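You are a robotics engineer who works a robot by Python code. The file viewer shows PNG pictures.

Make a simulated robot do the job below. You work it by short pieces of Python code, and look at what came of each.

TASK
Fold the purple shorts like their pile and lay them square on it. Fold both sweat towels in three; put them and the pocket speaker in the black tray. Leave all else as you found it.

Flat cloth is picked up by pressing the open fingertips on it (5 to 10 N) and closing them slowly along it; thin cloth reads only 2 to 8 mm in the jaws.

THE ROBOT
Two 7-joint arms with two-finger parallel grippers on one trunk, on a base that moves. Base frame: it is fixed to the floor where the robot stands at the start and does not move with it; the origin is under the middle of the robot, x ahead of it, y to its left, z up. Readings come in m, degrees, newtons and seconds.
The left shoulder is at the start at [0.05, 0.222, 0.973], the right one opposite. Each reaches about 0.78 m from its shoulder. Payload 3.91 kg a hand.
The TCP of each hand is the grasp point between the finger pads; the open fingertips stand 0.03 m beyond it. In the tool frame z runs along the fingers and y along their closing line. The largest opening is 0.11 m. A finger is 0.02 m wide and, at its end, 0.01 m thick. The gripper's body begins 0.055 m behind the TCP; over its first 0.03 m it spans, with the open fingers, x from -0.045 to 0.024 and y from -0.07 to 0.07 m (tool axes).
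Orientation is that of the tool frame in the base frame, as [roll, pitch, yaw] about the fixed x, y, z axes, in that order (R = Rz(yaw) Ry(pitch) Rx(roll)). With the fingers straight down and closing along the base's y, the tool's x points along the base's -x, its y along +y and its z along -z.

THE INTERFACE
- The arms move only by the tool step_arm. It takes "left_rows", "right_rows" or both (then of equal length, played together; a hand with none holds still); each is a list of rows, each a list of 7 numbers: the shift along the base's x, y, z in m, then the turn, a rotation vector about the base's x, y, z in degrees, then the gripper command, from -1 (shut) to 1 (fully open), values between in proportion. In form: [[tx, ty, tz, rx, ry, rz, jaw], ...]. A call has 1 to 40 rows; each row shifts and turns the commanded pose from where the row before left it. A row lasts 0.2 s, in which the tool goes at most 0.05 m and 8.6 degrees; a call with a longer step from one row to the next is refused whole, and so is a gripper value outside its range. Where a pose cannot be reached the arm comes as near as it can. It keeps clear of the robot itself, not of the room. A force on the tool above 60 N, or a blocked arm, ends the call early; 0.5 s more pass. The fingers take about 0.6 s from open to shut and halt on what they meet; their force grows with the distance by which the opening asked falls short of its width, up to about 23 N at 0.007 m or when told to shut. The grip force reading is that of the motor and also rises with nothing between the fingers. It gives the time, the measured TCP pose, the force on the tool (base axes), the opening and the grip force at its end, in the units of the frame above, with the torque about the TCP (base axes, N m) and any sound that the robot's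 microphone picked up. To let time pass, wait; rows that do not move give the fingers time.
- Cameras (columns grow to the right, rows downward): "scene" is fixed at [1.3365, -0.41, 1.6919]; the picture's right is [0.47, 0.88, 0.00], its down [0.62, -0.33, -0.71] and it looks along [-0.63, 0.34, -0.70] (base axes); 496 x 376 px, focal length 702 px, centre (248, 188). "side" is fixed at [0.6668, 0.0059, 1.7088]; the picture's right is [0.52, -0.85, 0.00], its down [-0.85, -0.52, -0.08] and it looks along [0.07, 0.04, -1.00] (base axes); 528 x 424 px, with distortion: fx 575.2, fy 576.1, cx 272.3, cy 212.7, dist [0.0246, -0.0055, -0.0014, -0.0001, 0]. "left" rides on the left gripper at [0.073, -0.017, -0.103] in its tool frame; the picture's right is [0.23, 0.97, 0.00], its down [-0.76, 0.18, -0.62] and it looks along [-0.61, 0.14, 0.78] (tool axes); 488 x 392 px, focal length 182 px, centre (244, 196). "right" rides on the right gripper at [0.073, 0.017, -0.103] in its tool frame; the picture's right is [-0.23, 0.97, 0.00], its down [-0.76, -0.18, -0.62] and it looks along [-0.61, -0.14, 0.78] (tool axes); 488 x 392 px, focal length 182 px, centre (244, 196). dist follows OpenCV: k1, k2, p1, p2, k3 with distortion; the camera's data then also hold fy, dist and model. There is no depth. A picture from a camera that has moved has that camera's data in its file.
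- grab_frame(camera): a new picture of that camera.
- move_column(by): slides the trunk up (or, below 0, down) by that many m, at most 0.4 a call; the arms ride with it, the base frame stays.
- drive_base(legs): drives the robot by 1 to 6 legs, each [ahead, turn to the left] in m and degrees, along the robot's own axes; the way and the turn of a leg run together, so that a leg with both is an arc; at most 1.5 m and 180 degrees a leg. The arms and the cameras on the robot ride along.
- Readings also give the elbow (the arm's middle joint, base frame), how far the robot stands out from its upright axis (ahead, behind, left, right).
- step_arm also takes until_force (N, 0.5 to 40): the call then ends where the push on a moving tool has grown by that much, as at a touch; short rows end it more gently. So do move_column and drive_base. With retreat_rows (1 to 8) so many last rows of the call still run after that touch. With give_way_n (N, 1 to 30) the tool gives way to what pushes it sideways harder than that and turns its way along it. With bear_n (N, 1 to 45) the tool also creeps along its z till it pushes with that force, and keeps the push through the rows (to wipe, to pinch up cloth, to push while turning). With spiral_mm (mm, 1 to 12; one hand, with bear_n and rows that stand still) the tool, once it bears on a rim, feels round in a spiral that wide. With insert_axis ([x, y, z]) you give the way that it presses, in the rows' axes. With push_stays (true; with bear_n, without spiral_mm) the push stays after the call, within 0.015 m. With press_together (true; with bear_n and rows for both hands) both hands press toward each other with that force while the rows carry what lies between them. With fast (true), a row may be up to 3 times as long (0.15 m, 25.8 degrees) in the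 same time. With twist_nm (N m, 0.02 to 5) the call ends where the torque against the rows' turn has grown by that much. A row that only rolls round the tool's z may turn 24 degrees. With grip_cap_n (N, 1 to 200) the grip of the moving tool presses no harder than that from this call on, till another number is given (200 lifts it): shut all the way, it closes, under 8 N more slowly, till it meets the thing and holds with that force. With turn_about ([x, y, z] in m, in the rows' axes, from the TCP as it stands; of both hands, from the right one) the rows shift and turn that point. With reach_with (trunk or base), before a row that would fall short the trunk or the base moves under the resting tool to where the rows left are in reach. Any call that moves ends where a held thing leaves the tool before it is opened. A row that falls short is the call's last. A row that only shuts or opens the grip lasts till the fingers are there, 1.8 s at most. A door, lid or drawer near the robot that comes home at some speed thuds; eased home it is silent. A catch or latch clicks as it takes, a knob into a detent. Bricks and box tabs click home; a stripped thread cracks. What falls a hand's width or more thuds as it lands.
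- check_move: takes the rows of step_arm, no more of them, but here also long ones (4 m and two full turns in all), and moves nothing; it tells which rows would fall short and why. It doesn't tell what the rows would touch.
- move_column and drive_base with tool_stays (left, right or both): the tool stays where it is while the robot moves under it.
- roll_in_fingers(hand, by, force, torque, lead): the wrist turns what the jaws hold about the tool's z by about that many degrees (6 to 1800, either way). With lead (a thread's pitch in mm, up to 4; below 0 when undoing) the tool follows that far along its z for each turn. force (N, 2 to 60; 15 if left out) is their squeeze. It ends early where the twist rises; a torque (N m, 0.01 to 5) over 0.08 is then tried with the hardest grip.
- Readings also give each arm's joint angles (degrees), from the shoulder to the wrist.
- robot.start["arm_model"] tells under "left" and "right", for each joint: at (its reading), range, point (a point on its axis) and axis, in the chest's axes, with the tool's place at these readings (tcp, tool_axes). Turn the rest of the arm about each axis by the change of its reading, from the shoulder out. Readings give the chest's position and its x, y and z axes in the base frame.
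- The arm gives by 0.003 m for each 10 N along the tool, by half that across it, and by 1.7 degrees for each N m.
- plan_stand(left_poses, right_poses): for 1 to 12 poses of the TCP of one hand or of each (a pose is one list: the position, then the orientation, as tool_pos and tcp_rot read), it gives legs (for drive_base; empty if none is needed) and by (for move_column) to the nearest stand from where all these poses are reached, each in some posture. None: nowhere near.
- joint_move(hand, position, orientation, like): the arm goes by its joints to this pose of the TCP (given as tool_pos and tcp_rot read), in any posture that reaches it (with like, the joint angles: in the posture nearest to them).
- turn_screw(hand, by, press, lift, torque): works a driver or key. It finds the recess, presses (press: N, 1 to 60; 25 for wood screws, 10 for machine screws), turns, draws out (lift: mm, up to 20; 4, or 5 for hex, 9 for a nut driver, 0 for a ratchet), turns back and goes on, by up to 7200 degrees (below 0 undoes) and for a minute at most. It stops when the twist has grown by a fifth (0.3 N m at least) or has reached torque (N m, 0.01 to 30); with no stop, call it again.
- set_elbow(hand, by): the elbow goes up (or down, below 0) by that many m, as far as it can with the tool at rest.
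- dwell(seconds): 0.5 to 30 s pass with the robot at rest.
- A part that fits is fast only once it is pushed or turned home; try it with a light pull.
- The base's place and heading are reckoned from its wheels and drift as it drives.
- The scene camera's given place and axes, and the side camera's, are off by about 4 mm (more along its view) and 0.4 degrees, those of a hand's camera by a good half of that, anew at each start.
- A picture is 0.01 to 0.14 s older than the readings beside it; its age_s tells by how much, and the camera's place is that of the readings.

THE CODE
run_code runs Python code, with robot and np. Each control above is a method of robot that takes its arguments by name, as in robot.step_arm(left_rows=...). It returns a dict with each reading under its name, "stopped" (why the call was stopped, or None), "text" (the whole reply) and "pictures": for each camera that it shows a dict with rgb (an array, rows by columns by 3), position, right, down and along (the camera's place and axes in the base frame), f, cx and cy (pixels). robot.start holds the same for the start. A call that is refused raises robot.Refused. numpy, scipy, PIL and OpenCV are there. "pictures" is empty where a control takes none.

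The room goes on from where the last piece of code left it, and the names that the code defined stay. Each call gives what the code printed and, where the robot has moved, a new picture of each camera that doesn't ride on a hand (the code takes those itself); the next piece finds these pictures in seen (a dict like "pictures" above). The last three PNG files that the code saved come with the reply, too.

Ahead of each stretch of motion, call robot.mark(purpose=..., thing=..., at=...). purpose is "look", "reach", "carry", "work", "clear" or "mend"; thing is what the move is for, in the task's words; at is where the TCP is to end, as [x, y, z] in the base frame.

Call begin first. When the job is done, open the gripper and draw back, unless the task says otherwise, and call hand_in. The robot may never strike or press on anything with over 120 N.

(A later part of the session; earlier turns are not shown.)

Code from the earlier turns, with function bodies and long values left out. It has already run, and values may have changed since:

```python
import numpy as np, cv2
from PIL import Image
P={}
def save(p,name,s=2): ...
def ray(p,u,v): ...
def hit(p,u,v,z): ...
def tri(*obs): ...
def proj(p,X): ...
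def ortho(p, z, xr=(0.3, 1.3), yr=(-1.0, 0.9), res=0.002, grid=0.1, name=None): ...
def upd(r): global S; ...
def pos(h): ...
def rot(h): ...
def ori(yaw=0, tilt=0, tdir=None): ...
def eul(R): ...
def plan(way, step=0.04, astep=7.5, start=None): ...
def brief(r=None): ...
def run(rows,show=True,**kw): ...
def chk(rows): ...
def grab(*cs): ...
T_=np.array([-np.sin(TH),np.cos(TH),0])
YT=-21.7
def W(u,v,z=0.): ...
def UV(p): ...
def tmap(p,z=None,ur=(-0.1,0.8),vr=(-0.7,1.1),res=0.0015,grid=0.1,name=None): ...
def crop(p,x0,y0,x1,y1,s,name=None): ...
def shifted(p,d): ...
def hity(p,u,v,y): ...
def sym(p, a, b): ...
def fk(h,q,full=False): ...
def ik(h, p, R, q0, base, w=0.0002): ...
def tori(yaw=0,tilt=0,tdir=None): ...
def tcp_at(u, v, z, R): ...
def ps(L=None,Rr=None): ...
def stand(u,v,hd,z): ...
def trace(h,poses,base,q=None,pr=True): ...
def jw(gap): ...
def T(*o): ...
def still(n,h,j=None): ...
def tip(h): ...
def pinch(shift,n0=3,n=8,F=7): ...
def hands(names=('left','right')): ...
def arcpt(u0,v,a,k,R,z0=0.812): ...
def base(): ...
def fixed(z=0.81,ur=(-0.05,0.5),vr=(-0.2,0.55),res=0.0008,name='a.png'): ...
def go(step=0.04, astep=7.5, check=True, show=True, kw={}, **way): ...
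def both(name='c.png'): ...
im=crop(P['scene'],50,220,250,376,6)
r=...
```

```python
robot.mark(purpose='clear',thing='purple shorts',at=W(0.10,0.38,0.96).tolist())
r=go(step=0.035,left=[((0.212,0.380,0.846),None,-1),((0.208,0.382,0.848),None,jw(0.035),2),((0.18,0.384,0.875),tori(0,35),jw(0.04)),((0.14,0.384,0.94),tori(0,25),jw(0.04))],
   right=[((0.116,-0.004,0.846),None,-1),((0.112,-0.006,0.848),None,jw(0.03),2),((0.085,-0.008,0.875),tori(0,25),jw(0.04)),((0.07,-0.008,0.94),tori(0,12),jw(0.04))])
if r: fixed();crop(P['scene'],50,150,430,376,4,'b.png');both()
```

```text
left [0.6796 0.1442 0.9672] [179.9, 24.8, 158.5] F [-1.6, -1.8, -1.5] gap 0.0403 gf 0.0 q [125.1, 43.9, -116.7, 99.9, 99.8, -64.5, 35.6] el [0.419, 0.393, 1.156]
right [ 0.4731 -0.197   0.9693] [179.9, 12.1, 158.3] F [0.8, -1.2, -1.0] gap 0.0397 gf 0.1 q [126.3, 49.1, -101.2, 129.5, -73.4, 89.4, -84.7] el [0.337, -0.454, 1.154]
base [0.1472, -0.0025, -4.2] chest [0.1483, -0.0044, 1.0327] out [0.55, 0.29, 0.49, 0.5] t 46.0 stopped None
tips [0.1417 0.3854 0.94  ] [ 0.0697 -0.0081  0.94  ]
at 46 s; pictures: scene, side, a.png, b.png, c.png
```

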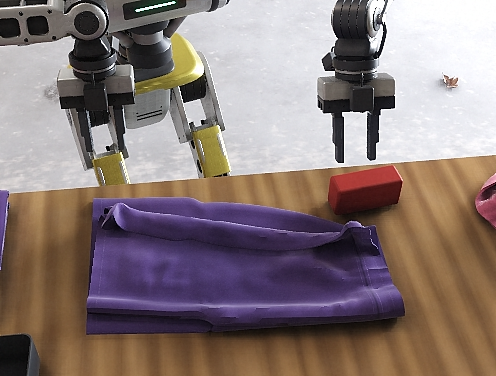

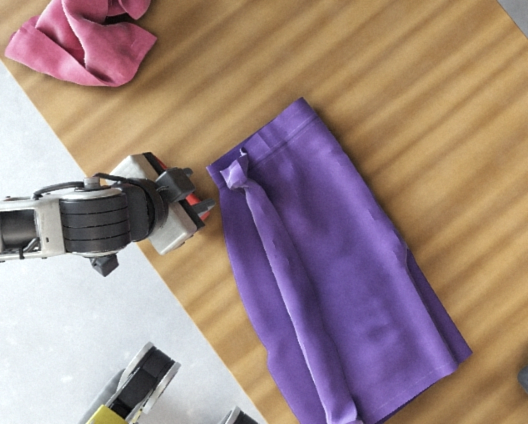

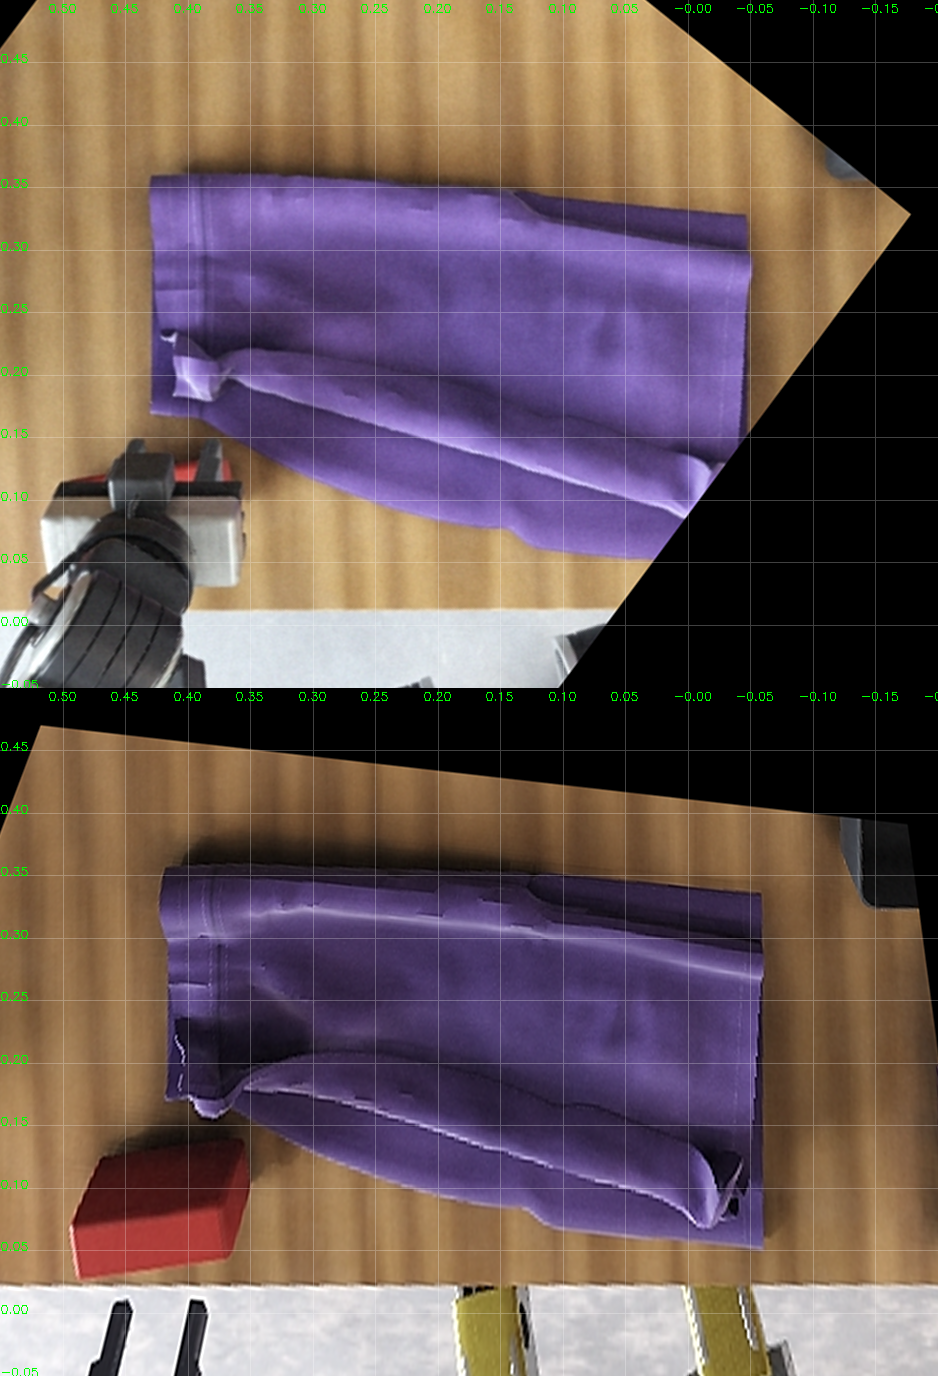

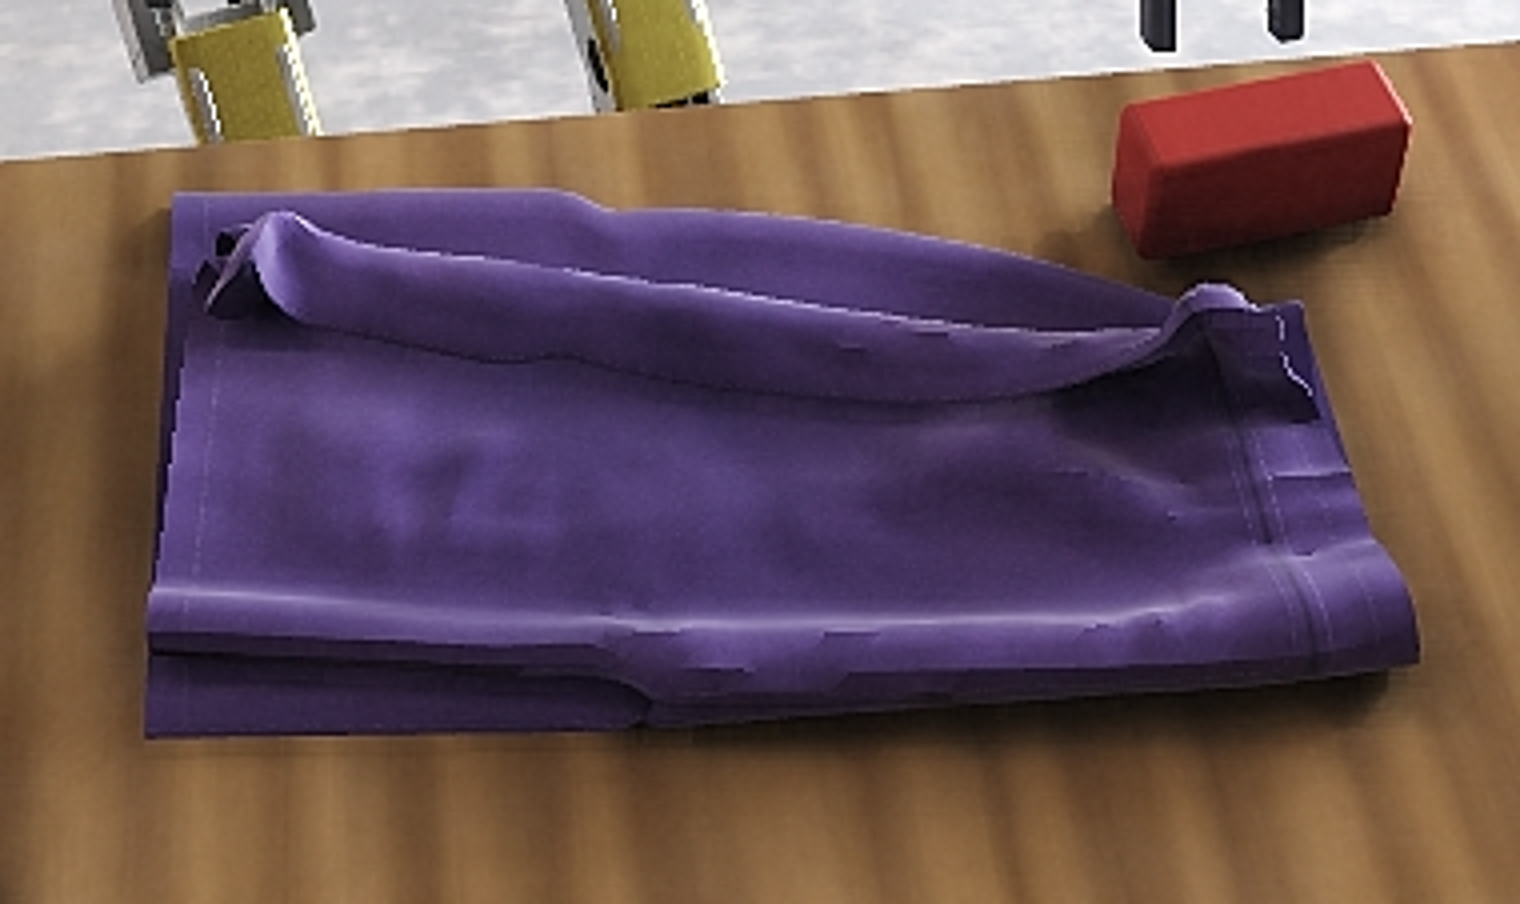

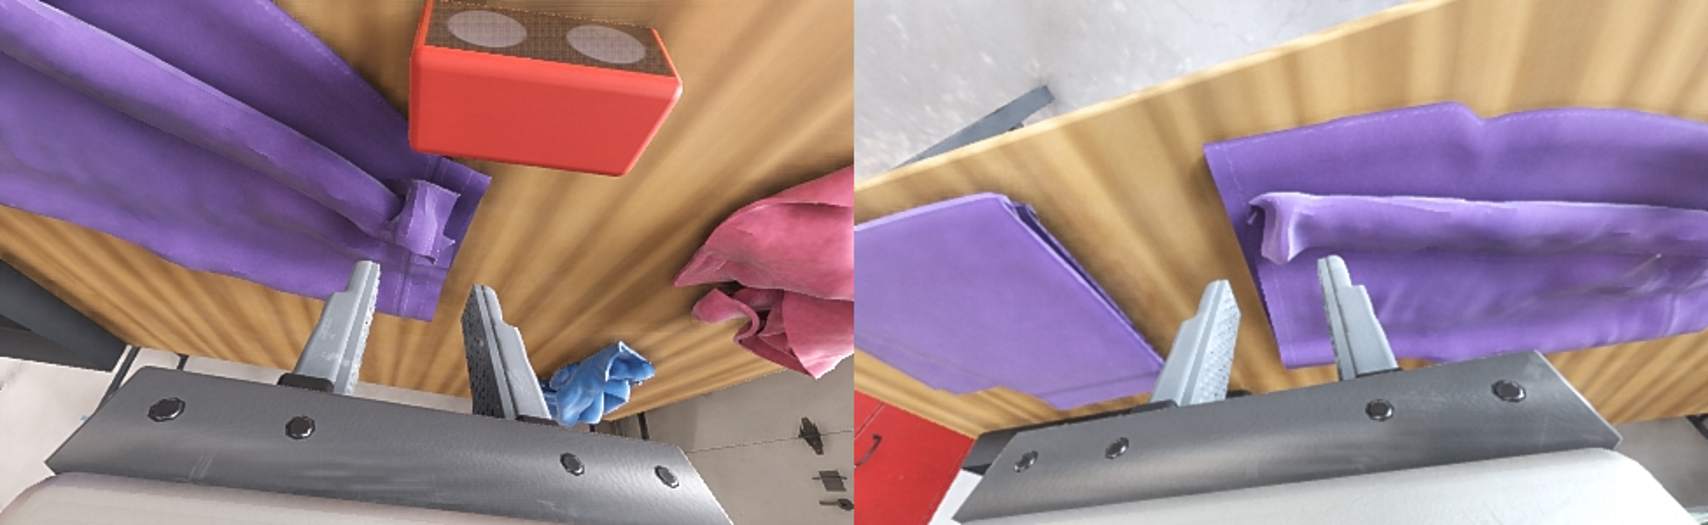

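```python
P3=dict(P)
print('lip notch',T((P['scene'],50+555/4,150+355/4),(P['side'],*proj(P['side'],W(0.170,0.108,0.81)))))
print('waist fold corner',T((P['scene'],50+1418/4,150+662/4),(P['side'],*proj(P['side'],W(0.359,0.431,0.81)))))
print('waist top corner',T((P['scene'],50+1315/4,150+420/4),(P['side'],*proj(P['side'],W(0.231,0.422,0.81)))))
print('bottom hem corner',T((P['scene'],50+145/4,150+737/4),(P['side'],*proj(P['side'],W(0.328,-0.046,0.81)))))
robot.mark(purpose='mend',thing='purple shorts',at=W(0.25,0.27,0.85).tolist())
r=upd(robot.drive_base(legs=[[0.085,-37]]));brief();print(tip('left'),tip('right'),UV([*base()[:2],0]),base()[2]-YT)
both();Image.fromarray(np.vstack([tmap(P[h],0.81,(-0.05,0.5),(-0.6,0.55),0.001,0.05) for h in('left','right')])).save('a.png')
```

```text
lip notch (array([0.1695, 0.1055, 0.8126]), [0.0029, 0.0029])
waist fold corner (array([0.3575, 0.4245, 0.8107]), [0.0063, 0.0063])
waist top corner (array([0.2305, 0.4173, 0.8023]), [0.006, 0.006])
bottom hem corner (array([ 0.3296, -0.0551,  0.798 ]), [0.0049, 0.0049])
left [ 0.7395 -0.2339  0.9668] [179.9, 24.8, 121.8] F [-0.1, -2.7, -0.7] gap 0.0403 gf 0.0 q [125.0, 43.9, -116.6, 100.0, 99.7, -64.5, 35.7] el [0.679, 0.121, 1.155]
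right [ 0.3704 -0.3842  0.969 ] [179.9, 12.1, 121.7] F [0.5, -1.8, 0.9] gap 0.0397 gf 0.1 q [126.2, 49.2, -101.1, 129.6, -73.5, 89.4, -84.6] el [0.108, -0.509, 1.153]
base [0.2253, -0.0332, -40.8] chest [0.2249, -0.0357, 1.0327] out [0.55, 0.29, 0.49, 0.5] t 48.2 stopped None
[0.3347 0.0487 0.9396] [ 0.0423 -0.2237  0.9397] [-0.2274  0.0525  0.    ] -19.099999999999998
at 48 s; pictures: scene, side, c.png, a.png
```

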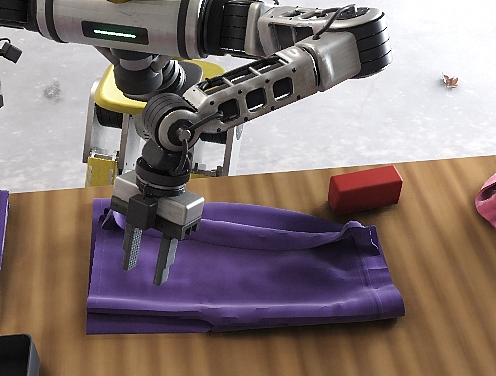

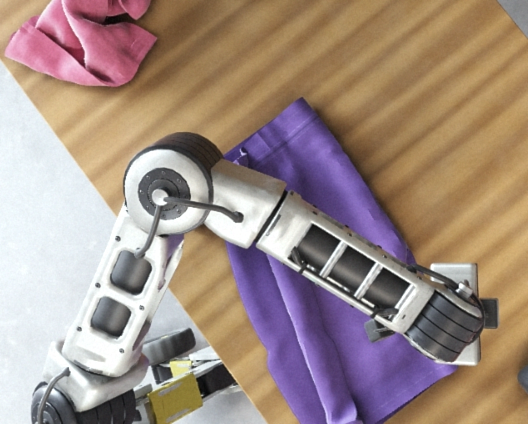

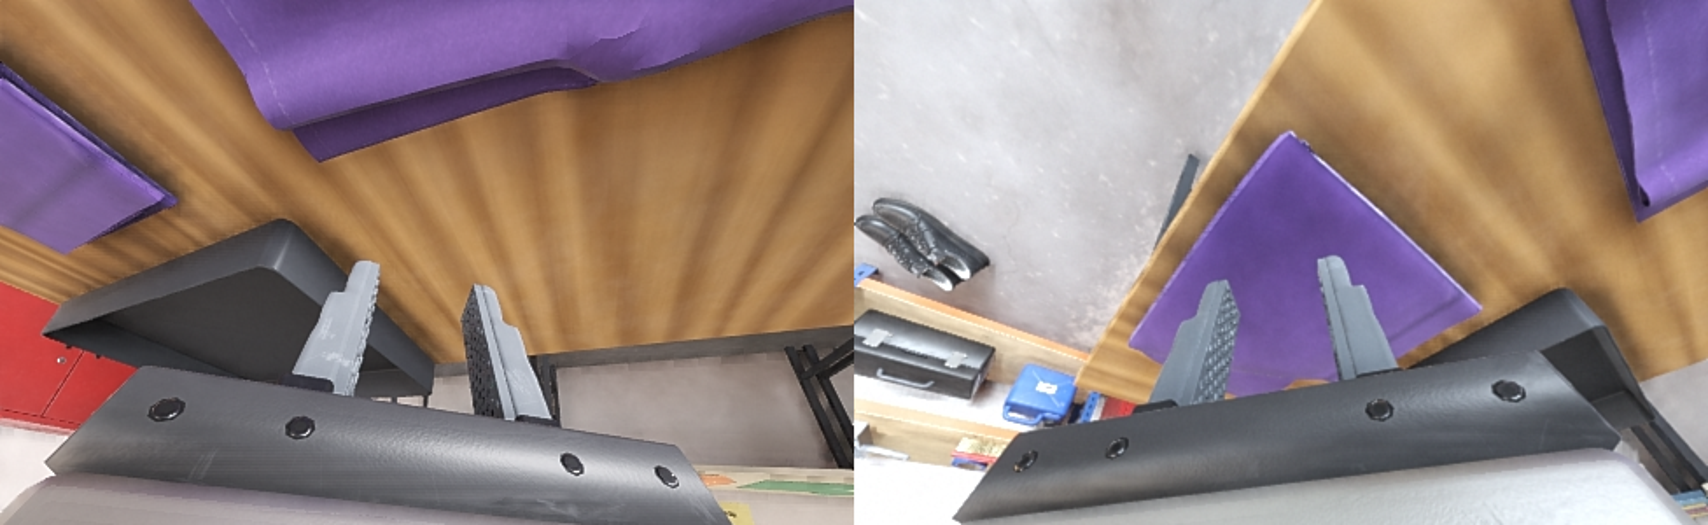

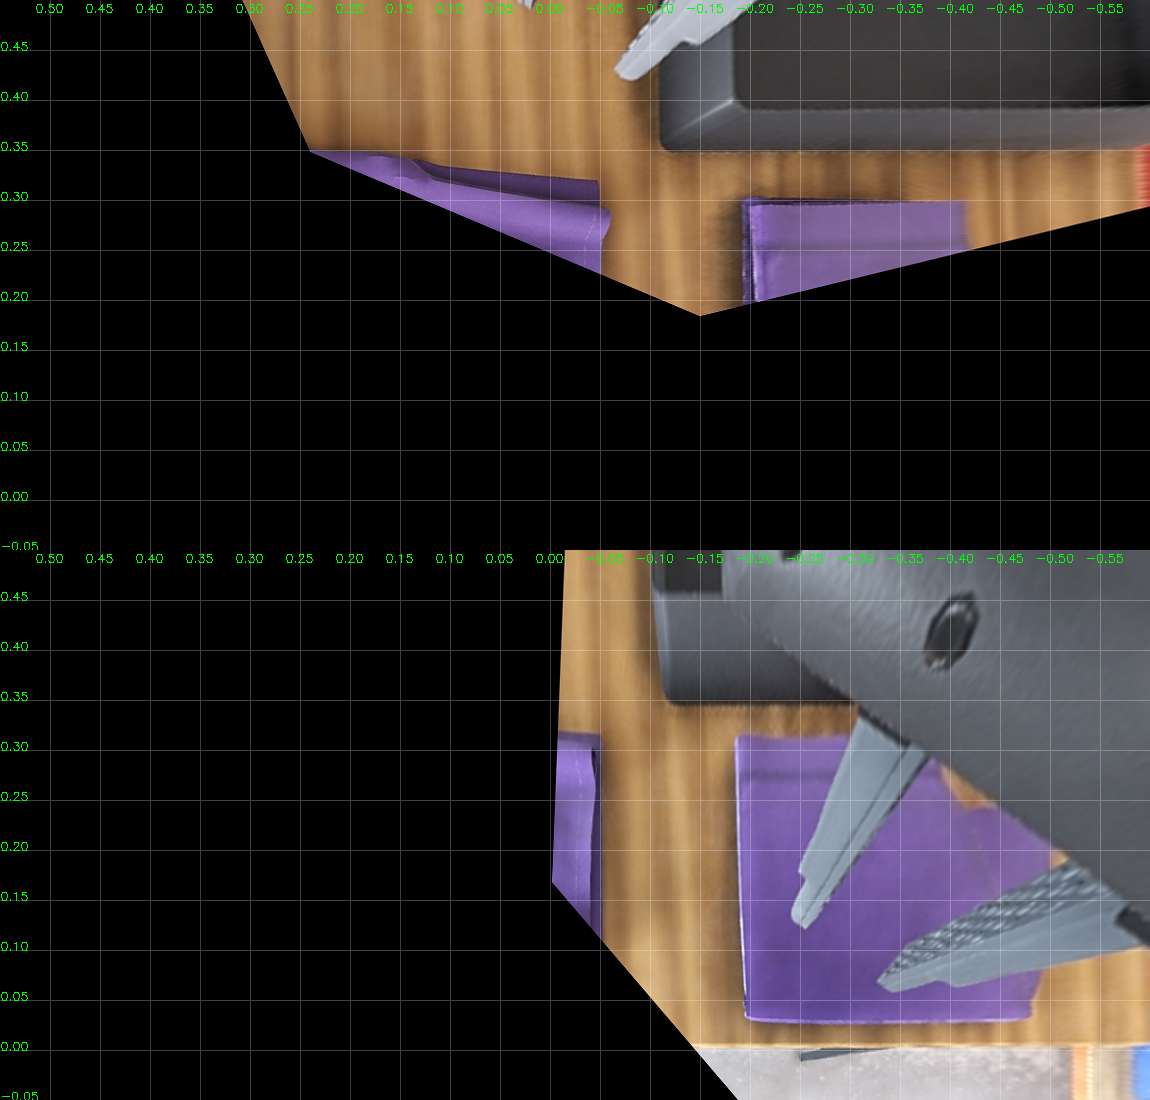

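```python
RS=tori(-17,-10)
r=go(left=[((0.27,0.25,0.90),tori(-17,-3),jw(0.08)),((0.242,0.283,0.845),RS,jw(0.08)),((0.236,0.283,0.820),RS,None,2)],
     right=[((0.16,0.02,0.90),tori(-17,-3),jw(0.08)),((0.184,0.065,0.845),RS,jw(0.08)),((0.178,0.065,0.820),RS,None,2)])
if r:
    both('b.png')
    r=go(step=0.02,left=[((0.085,0.280,0.819),RS,None)],right=[((0.030,0.060,0.819),RS,None)])
    fixed();both()
```

```text
left [0.744  0.0074 0.8491] [-180.0, -10.2, 141.4] F [1.2, 0.3, -0.3] gap 0.0803 gf 0.0 q [119.0, 73.7, -123.3, 107.3, 101.5, -91.2, 32.8] el [0.662, 0.252, 1.071]
right [ 0.6106 -0.1755  0.8493] [-179.8, -10.0, 141.1] F [2.0, -2.0, 0.1] gap 0.0795 gf 0.1 q [98.4, -15.3, -100.7, 62.7, -67.1, 85.4, -106.8] el [0.392, -0.346, 1.07]
base [0.2254, -0.0333, -40.8] chest [0.2249, -0.0358, 1.0322] out [0.46, 0.29, 0.57, 0.29] t 51.5 stopped None
tips [0.2345 0.2835 0.8196] [0.1782 0.0641 0.8198]
left [0.6039 0.059  0.8489] [179.9, -9.8, 141.4] F [0.6, 0.0, 0.0] gap 0.0803 gf 0.0 q [120.1, 94.6, -118.2, 141.9, 97.5, -99.3, 50.8] el [0.602, 0.326, 1.021]
right [ 0.4723 -0.1242  0.8484] [-179.9, -9.9, 141.1] F [-0.9, 1.8, -0.8] gap 0.0795 gf 0.1 q [104.3, -4.7, -100.1, 104.2, -68.6, 73.7, -78.4] el [0.363, -0.391, 1.102]
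base [0.2254, -0.0334, -40.8] chest [0.225, -0.0359, 1.0328] out [0.4, 0.29, 0.58, 0.29] t 53.6 stopped None
tips [0.0854 0.2796 0.8193] [0.0308 0.0607 0.8188]
at 54 s; pictures: scene, side, b.png, a.png, c.png
```

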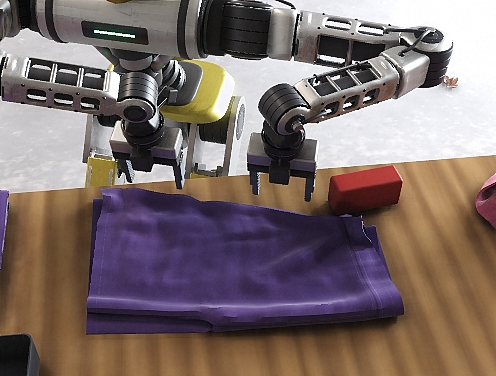

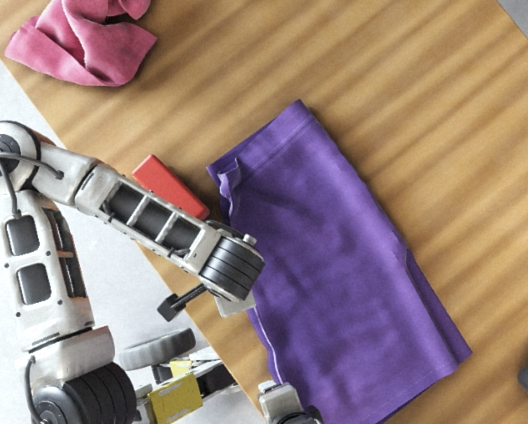

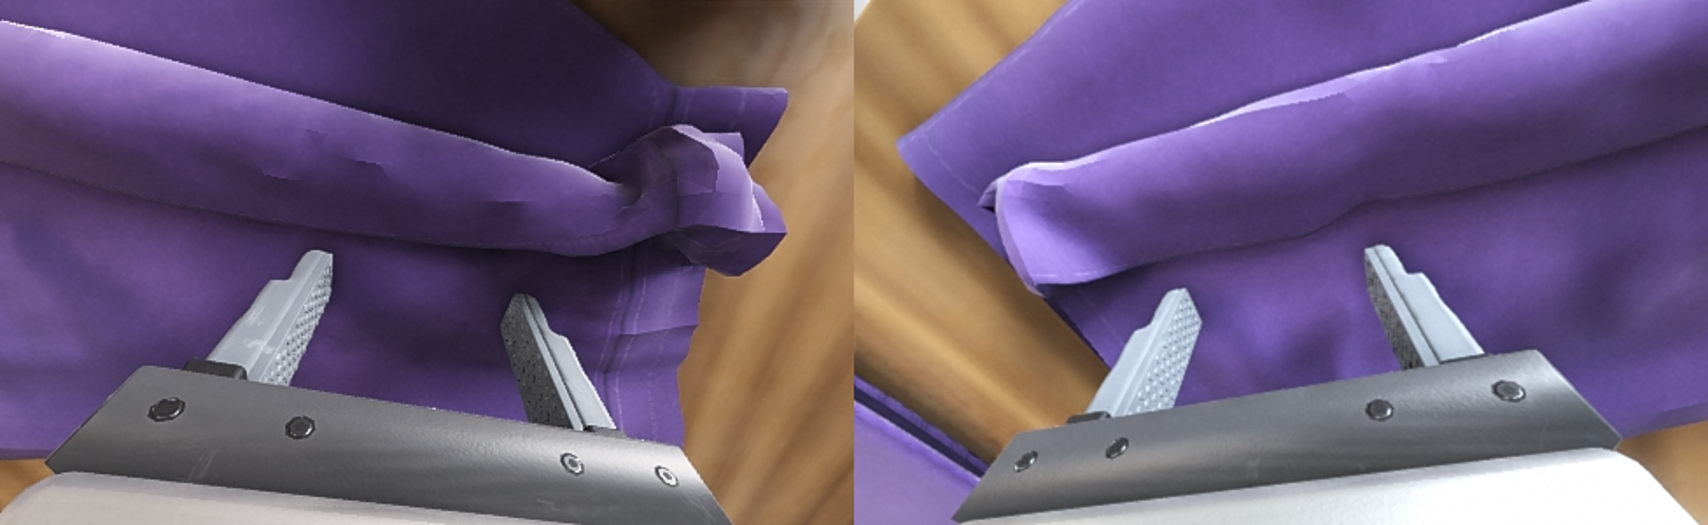

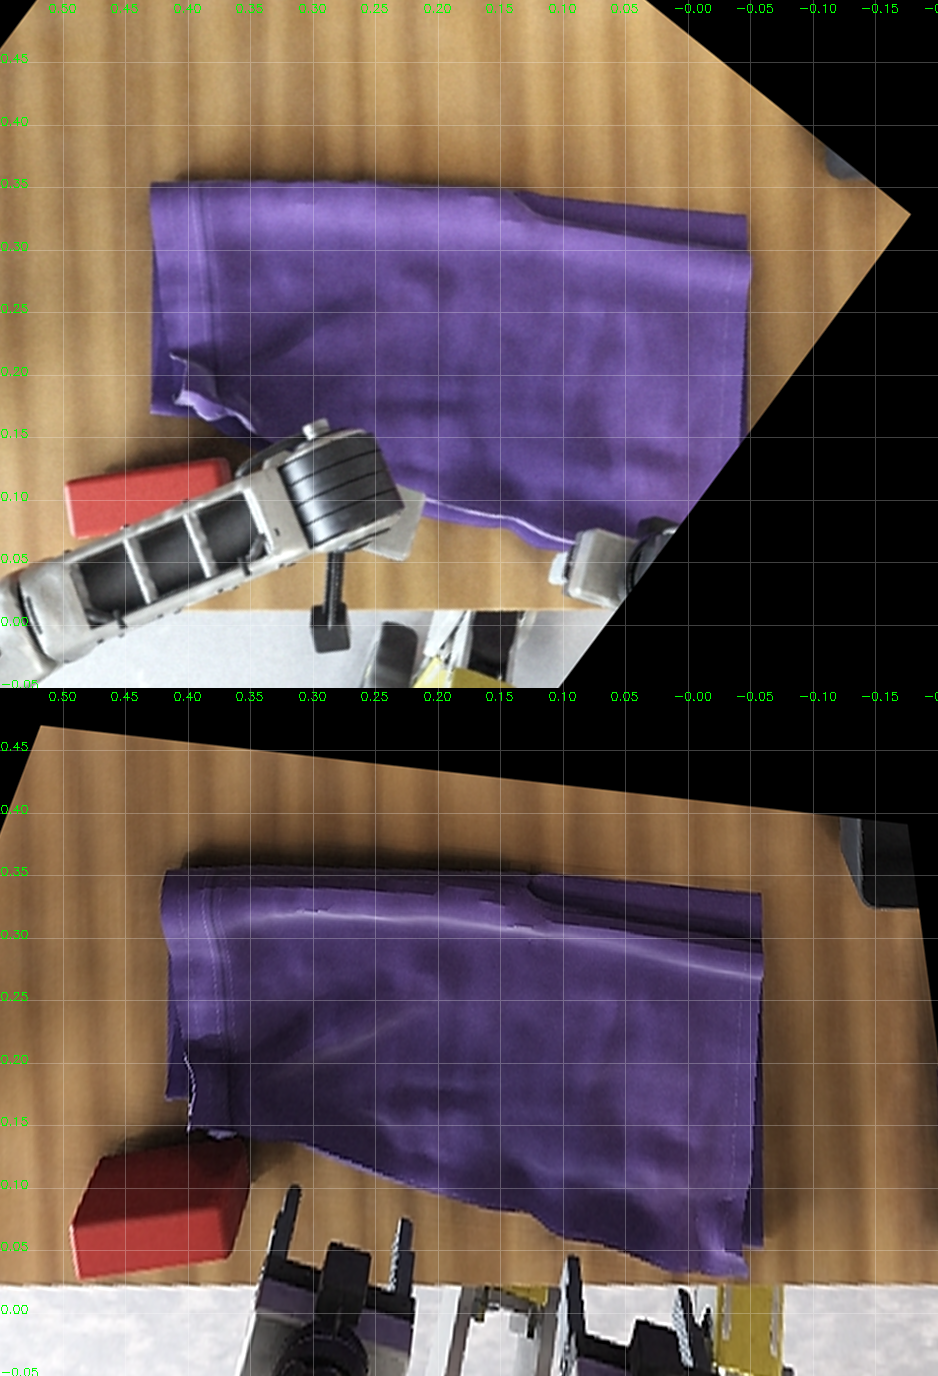

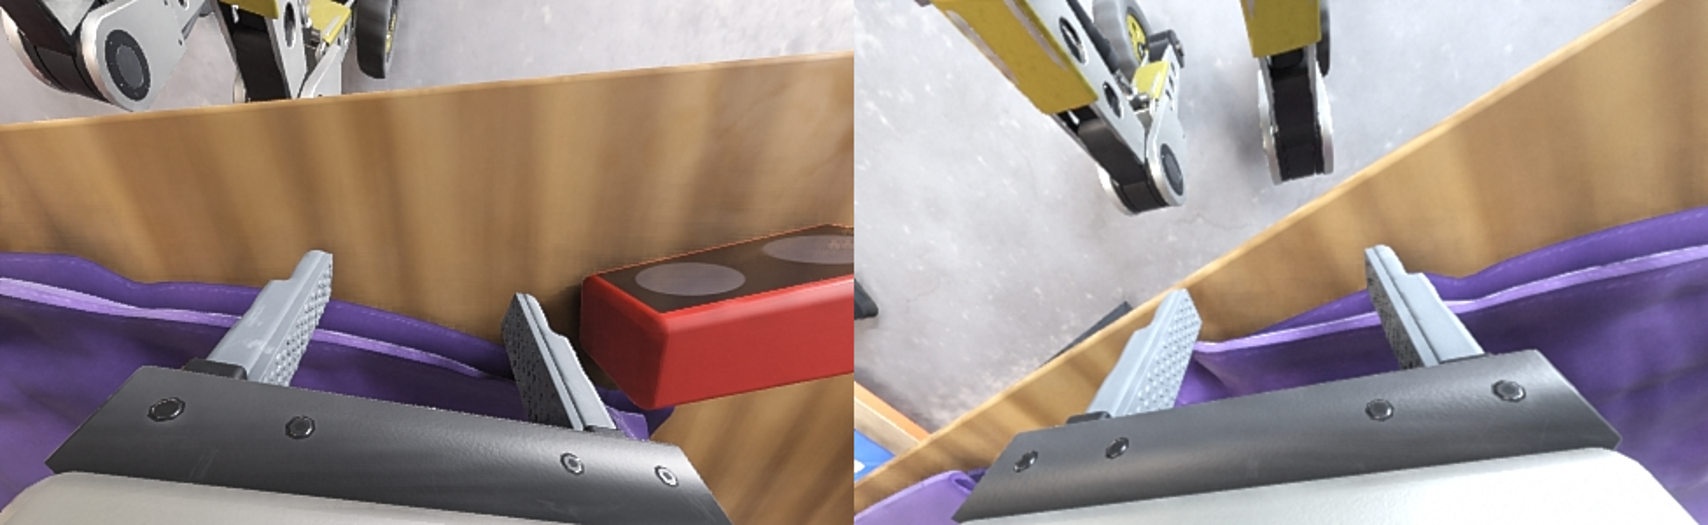

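```python
R_=tori(-17,-5)
r=go(left=[((0.11,0.285,0.875),None,jw(0.05)),((0.225,0.35,0.875),R_,jw(0.012)),((0.245,0.372,0.840),R_,None),((0.24,0.375,0.818),R_,None,2)],
     right=[((0.01,0.05,0.875),tori(-15,0),None),((0.0,0.03,0.92),tori(-10,10),None),((0.0,0.03,0.92),None,None),((0.0,0.03,0.92),None,None)])
if r:
    r=go(step=0.02,left=[((0.19,0.40,0.816),R_,None),((0.158,0.418,0.815),R_,None)])
    robot.mark(purpose='reach',thing='purple shorts',at=W(0.26,0.375,0.845).tolist())
    r=go(left=[((0.165,0.415,0.86),tori(-10,0),jw(0.03)),((0.25,0.378,0.875),tori(0,0),jw(0.06))])
    fixed();both()
```

```text
NOT RUN: right hand would fall short: row 5, 6 (row 5: the arm would meet the robot's body; short by 0.006 m and 1.0 degrees; the last pose is in reach with the trunk moved by 0.1 m; with reach_with the robot looks for a place from which the rows are in reach)
at 54 s; pictures: scene, side
```

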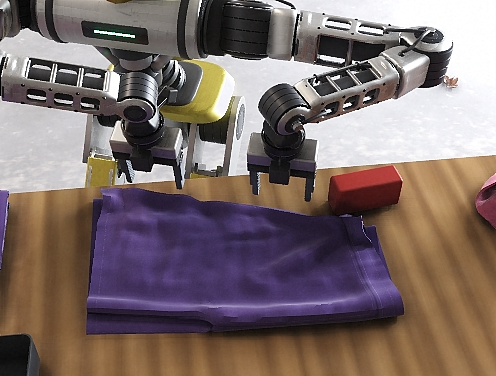

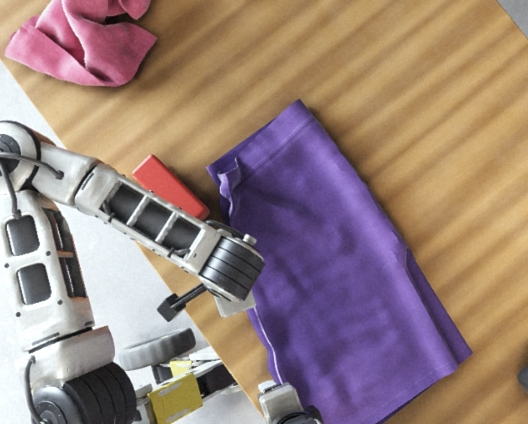

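```python
r=go(left=[((0.11,0.285,0.875),None,jw(0.05)),((0.225,0.35,0.875),R_,jw(0.012)),((0.245,0.372,0.840),R_,None),((0.24,0.375,0.818),R_,None,2)],
     right=[((0.02,0.04,0.875),tori(-10,-5),None),((0.02,-0.03,0.93),tori(0,0),None),((0.02,-0.03,0.93),None,None),((0.02,-0.03,0.93),None,None)])
if r:
    r=go(step=0.02,left=[((0.19,0.40,0.816),R_,None),((0.158,0.418,0.815),R_,None)])
    robot.mark(purpose='reach',thing='purple shorts',at=W(0.26,0.375,0.845).tolist())
    r=go(left=[((0.165,0.415,0.86),tori(-10,0),jw(0.03)),((0.25,0.378,0.875),tori(0,0),jw(0.06))])
    fixed();both()
```

```text
left [0.7807 0.0925 0.8473] [179.9, -5.1, 141.1] F [0.5, 0.2, 1.0] gap 0.0116 gf 0.0 q [114.0, 89.8, -113.3, 105.6, 91.7, -95.5, 17.7] el [0.618, 0.311, 1.033]
right [ 0.4245 -0.2007  0.9602] [-180.0, 0.0, 158.6] F [2.1, -1.3, 1.5] gap 0.0795 gf 0.1 q [116.2, 14.5, -87.4, 119.2, -63.3, 85.6, -95.2] el [0.28, -0.45, 1.163]
base [0.2254, -0.0333, -40.8] chest [0.2249, -0.0358, 1.0327] out [0.4, 0.29, 0.57, 0.33] t 56.1 stopped None
tips [0.2396 0.3754 0.8174] [ 0.0196 -0.0295  0.9302]
left [0.7213 0.1626 0.845 ] [-179.6, -4.7, 141.6] F [1.6, -1.2, -1.0] gap 0.0116 gf 0.1 q [116.3, 110.0, -109.4, 119.2, 86.5, -103.6, 13.1] el [0.541, 0.363, 0.991]
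right [ 0.4246 -0.2008  0.9603] [-180.0, 0.0, 158.6] F [1.6, -2.1, 1.4] gap 0.0795 gf 0.0 q [116.2, 14.5, -87.5, 119.3, -63.4, 85.5, -95.2] el [0.28, -0.45, 1.164]
base [0.2254, -0.0334, -40.9] chest [0.225, -0.0359, 1.0338] out [0.38, 0.29, 0.56, 0.33] t 57.6 stopped None
tips [0.1586 0.4183 0.8151] [ 0.0198 -0.0296  0.9303]
left [0.7892 0.0921 0.9052] [179.8, -0.4, 157.9] F [-1.2, 0.2, -0.4] gap 0.0597 gf 0.1 q [107.8, 90.4, -95.8, 105.3, 93.1, -102.0, 33.9] el [0.616, 0.313, 1.036]
right [ 0.4244 -0.2005  0.9602] [-180.0, 0.0, 158.7] F [0.1, -2.5, 1.4] gap 0.0795 gf 0.0 q [116.3, 14.5, -87.3, 119.2, -63.3, 85.7, -95.2] el [0.28, -0.45, 1.163]
base [0.2254, -0.0333, -40.8] chest [0.2248, -0.0357, 1.0326] out [0.39, 0.29, 0.57, 0.33] t 59.1 stopped None
tips [0.25   0.3775 0.8752] [ 0.0195 -0.0294  0.9302]
at 59 s; pictures: scene, side, a.png, c.png
```

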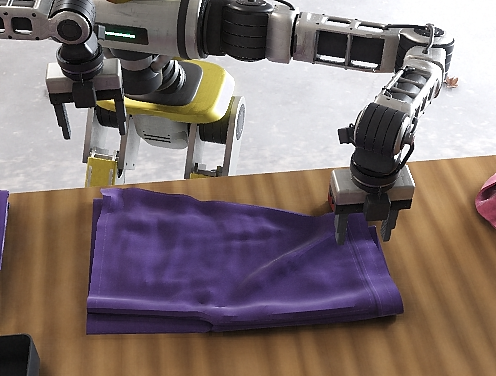

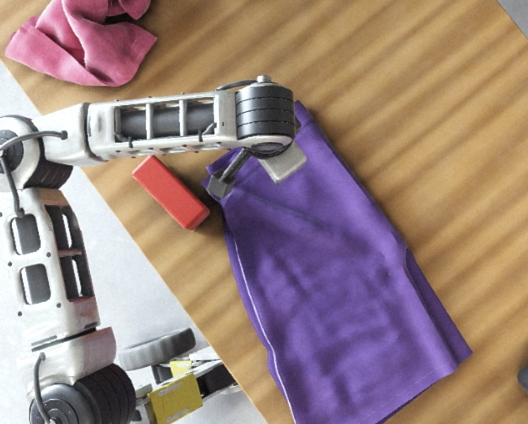

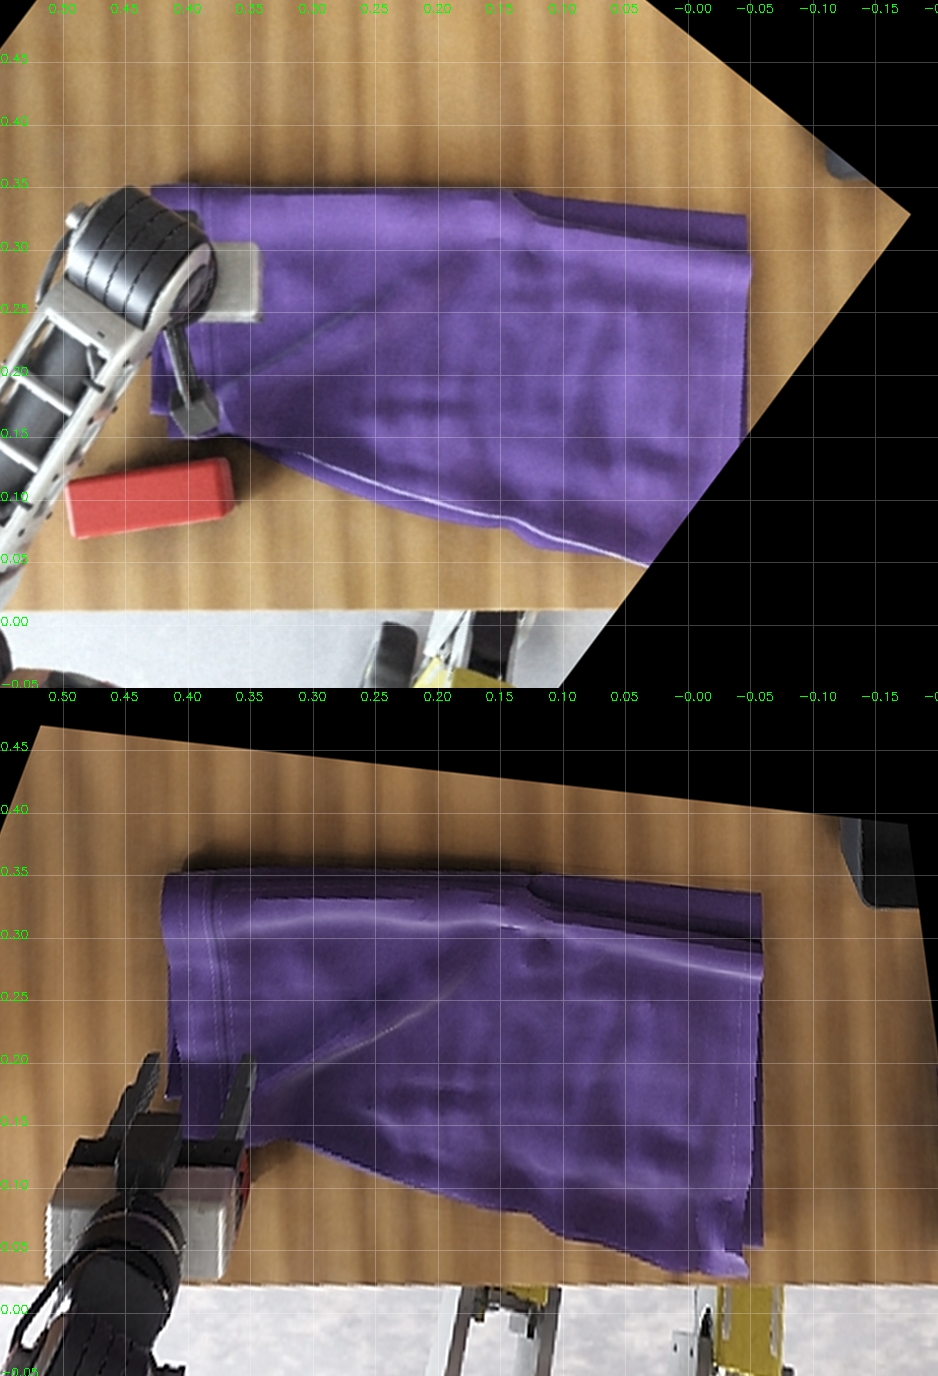

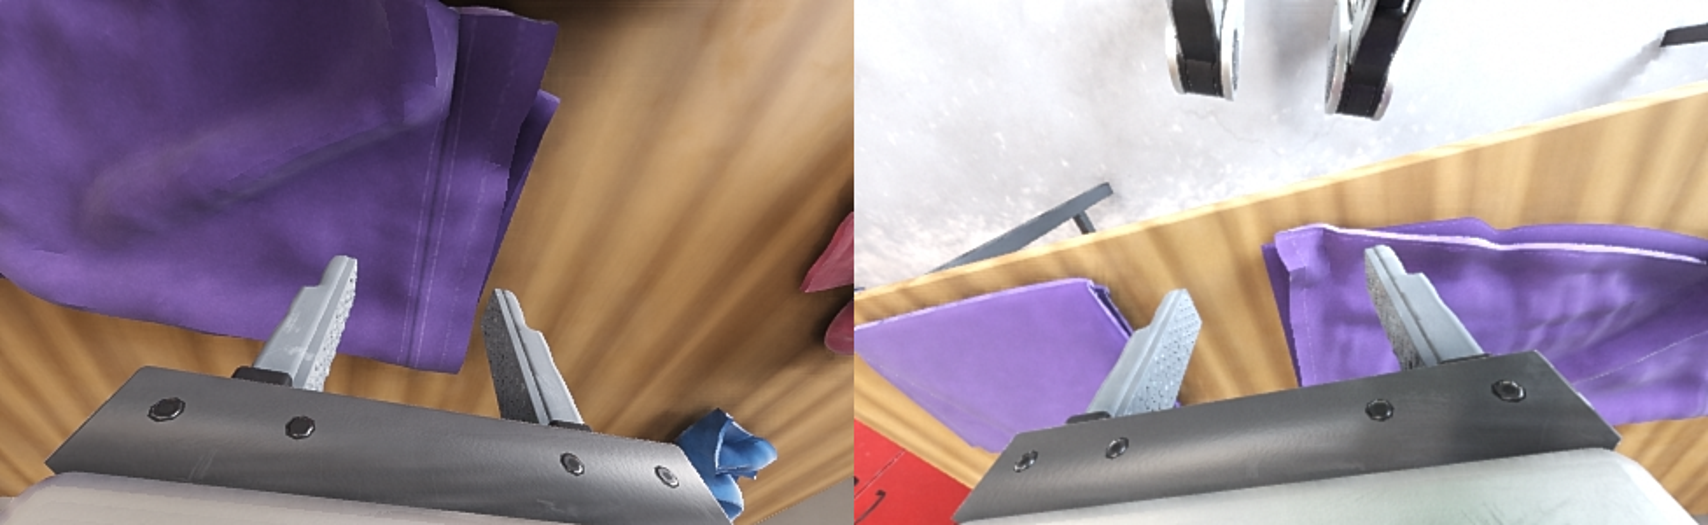

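```python
print(UV(hit(P['left'],500/1.75,200/1.75,0.817)),UV(hit(P['left'],515/1.75,200/1.75,0.808)))
r=go(left=[((0.247,0.374,0.835),tori(0,0),None),((0.247,0.374,0.814),None,None,2)])
robot.mark(purpose='work',thing='purple shorts',at=W(0.247,-0.03,0.87).tolist())
r=pinch({'left':-0.02*T_},n0=6,n=9,F=8)
print(tip('left'));fixed();both()
```

```text
[0.2152 0.4127 0.817 ] [0.215  0.4238 0.808 ]
left [0.7849 0.0907 0.8438] [179.9, 0.2, 158.3] F [1.2, -2.5, 1.1] gap 0.0597 gf 0.1 q [100.8, 92.4, -100.2, 108.1, 89.5, -90.6, 35.0] el [0.609, 0.32, 1.03]
right [ 0.4245 -0.2007  0.9602] [-180.0, 0.0, 158.6] F [0.1, -2.6, 1.5] gap 0.0795 gf 0.1 q [116.3, 14.5, -87.3, 119.2, -63.3, 85.7, -95.2] el [0.28, -0.45, 1.163]
base [0.2254, -0.0333, -40.8] chest [0.2249, -0.0358, 1.0326] out [0.39, 0.29, 0.58, 0.33] t 60.3 stopped None
tips [0.2468 0.3745 0.8138] [ 0.0196 -0.0295  0.9302]
left [0.7786 0.0722 0.8358] [179.5, 0.3, 158.6] F [1.6, 3.3, 8.9] gap 0.0099 gf 22.3 q [99.0, 90.0, -100.4, 109.5, 89.0, -88.8, 39.1] el [0.618, 0.312, 1.032]
right [ 0.4235 -0.2007  0.9603] [-180.0, 0.0, 158.6] F [0.0, -2.8, 1.0] gap 0.0795 gf 0.2 q [116.3, 14.6, -87.3, 119.3, -63.3, 85.6, -95.2] el [0.28, -0.45, 1.163]
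base [0.2254, -0.0333, -40.8] chest [0.2244, -0.0358, 1.0326] out [0.4, 0.29, 0.58, 0.33] t 63.6 stopped None
[0.2479 0.3552 0.8058]
at 64 s; pictures: scene, side, a.png, c.png
```

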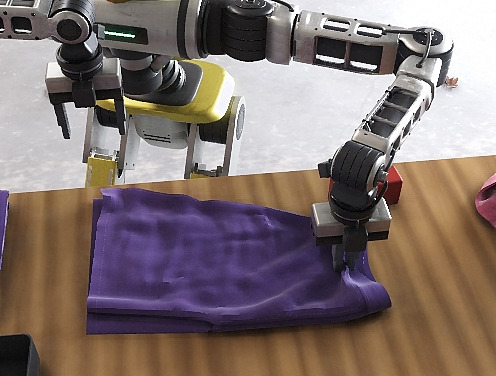

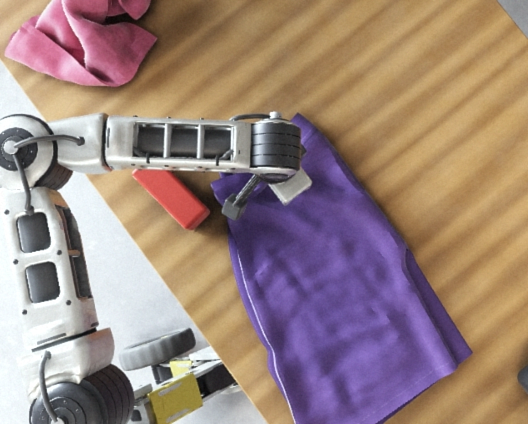

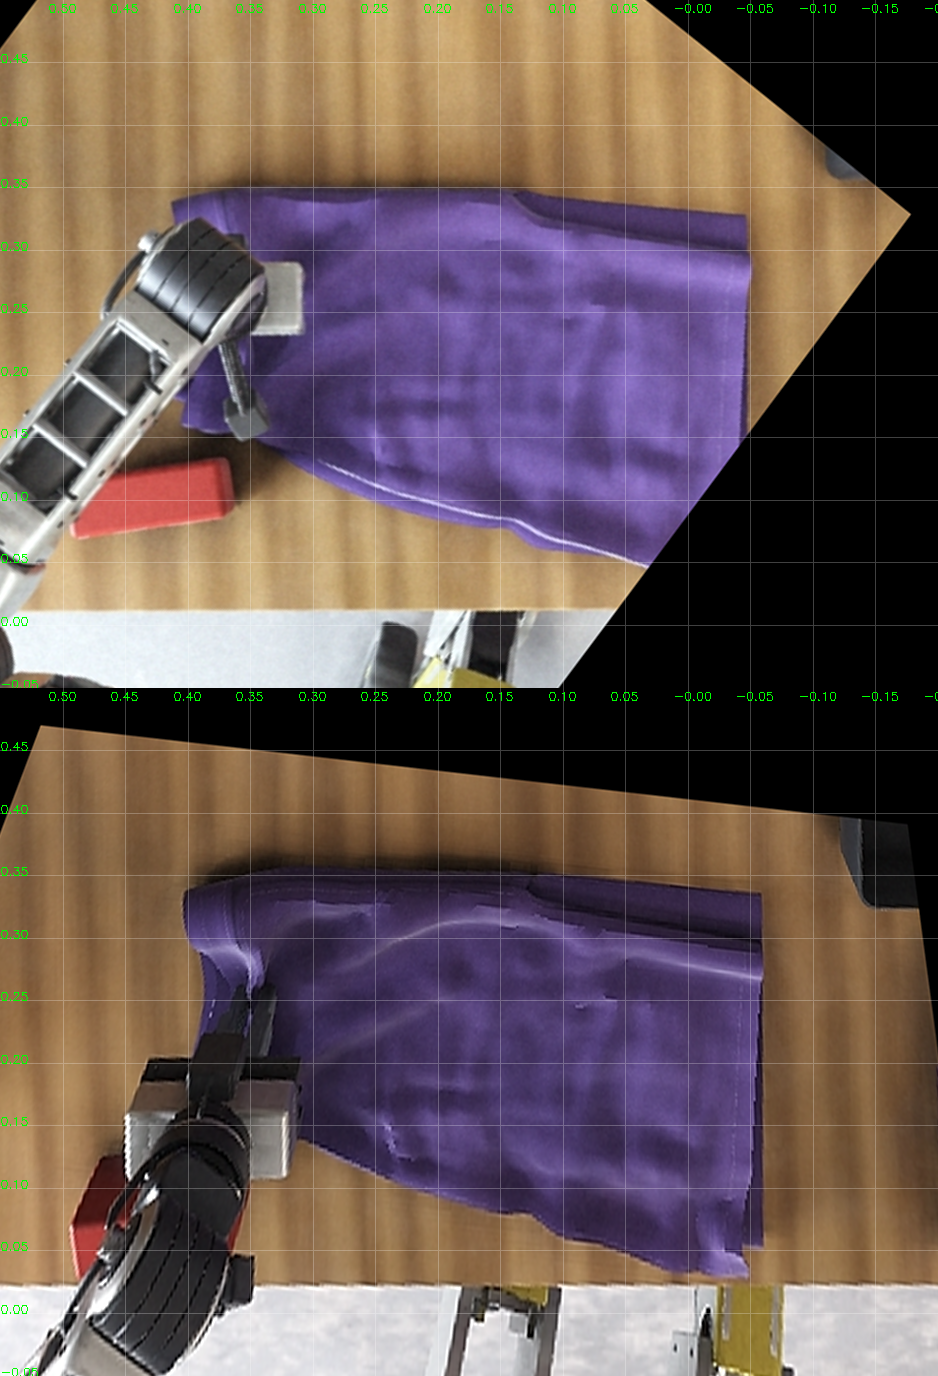

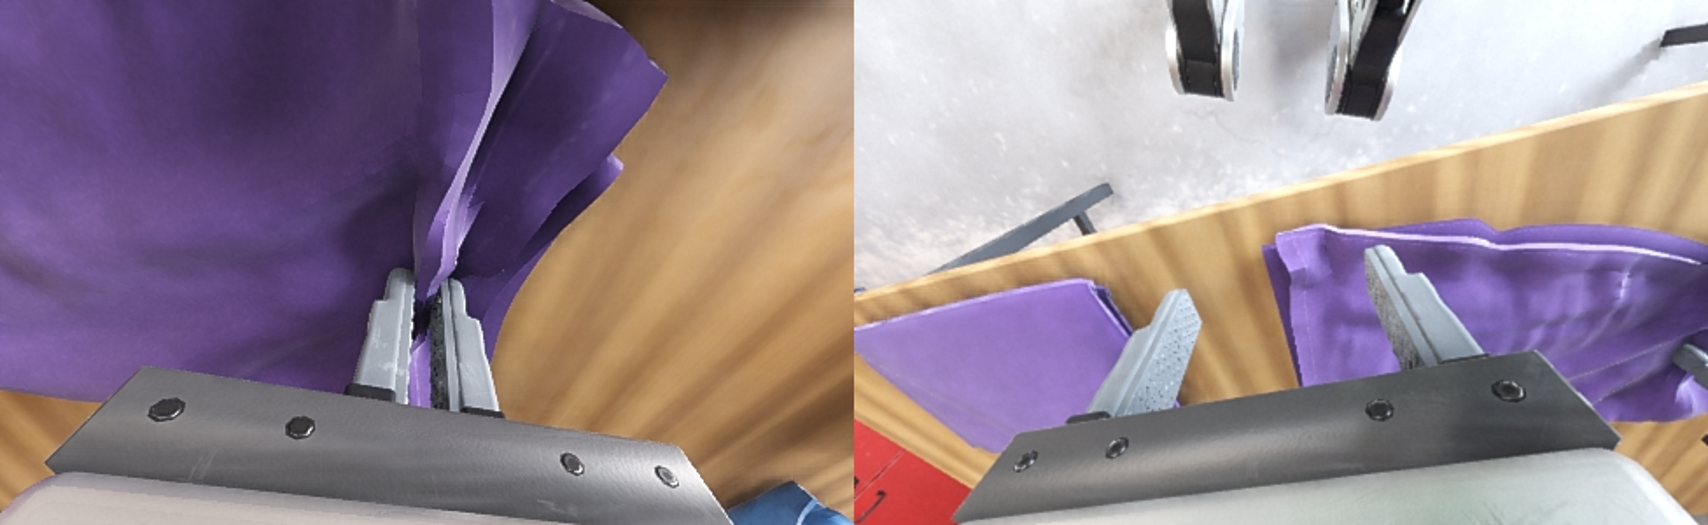

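```python
r=go(step=0.025,left=[((0.247,0.345,0.85),tori(0,0),None),((0.247,0.32,0.895),tori(0,0),None)])
fixed();both();crop(P['scene'],50,150,430,376,4,'b.png');
```

```text
left [0.763  0.0397 0.922 ] [-179.8, 0.1, 158.1] F [1.4, 0.9, -3.1] gap 0.0078 gf 18.1 q [105.1, 84.4, -90.6, 110.1, 96.5, -102.7, 45.3] el [0.636, 0.291, 1.045]
right [ 0.4241 -0.2007  0.9603] [-180.0, 0.0, 158.7] F [0.8, -3.0, 2.0] gap 0.0795 gf 0.0 q [116.3, 14.6, -87.3, 119.3, -63.2, 85.7, -95.2] el [0.28, -0.45, 1.163]
base [0.2254, -0.0333, -40.8] chest [0.225, -0.0358, 1.0326] out [0.4, 0.29, 0.58, 0.33] t 65.2 stopped None
tips [0.2453 0.3189 0.892 ] [ 0.0193 -0.0297  0.9303]
at 65 s; pictures: scene, side, a.png, c.png, b.png
```

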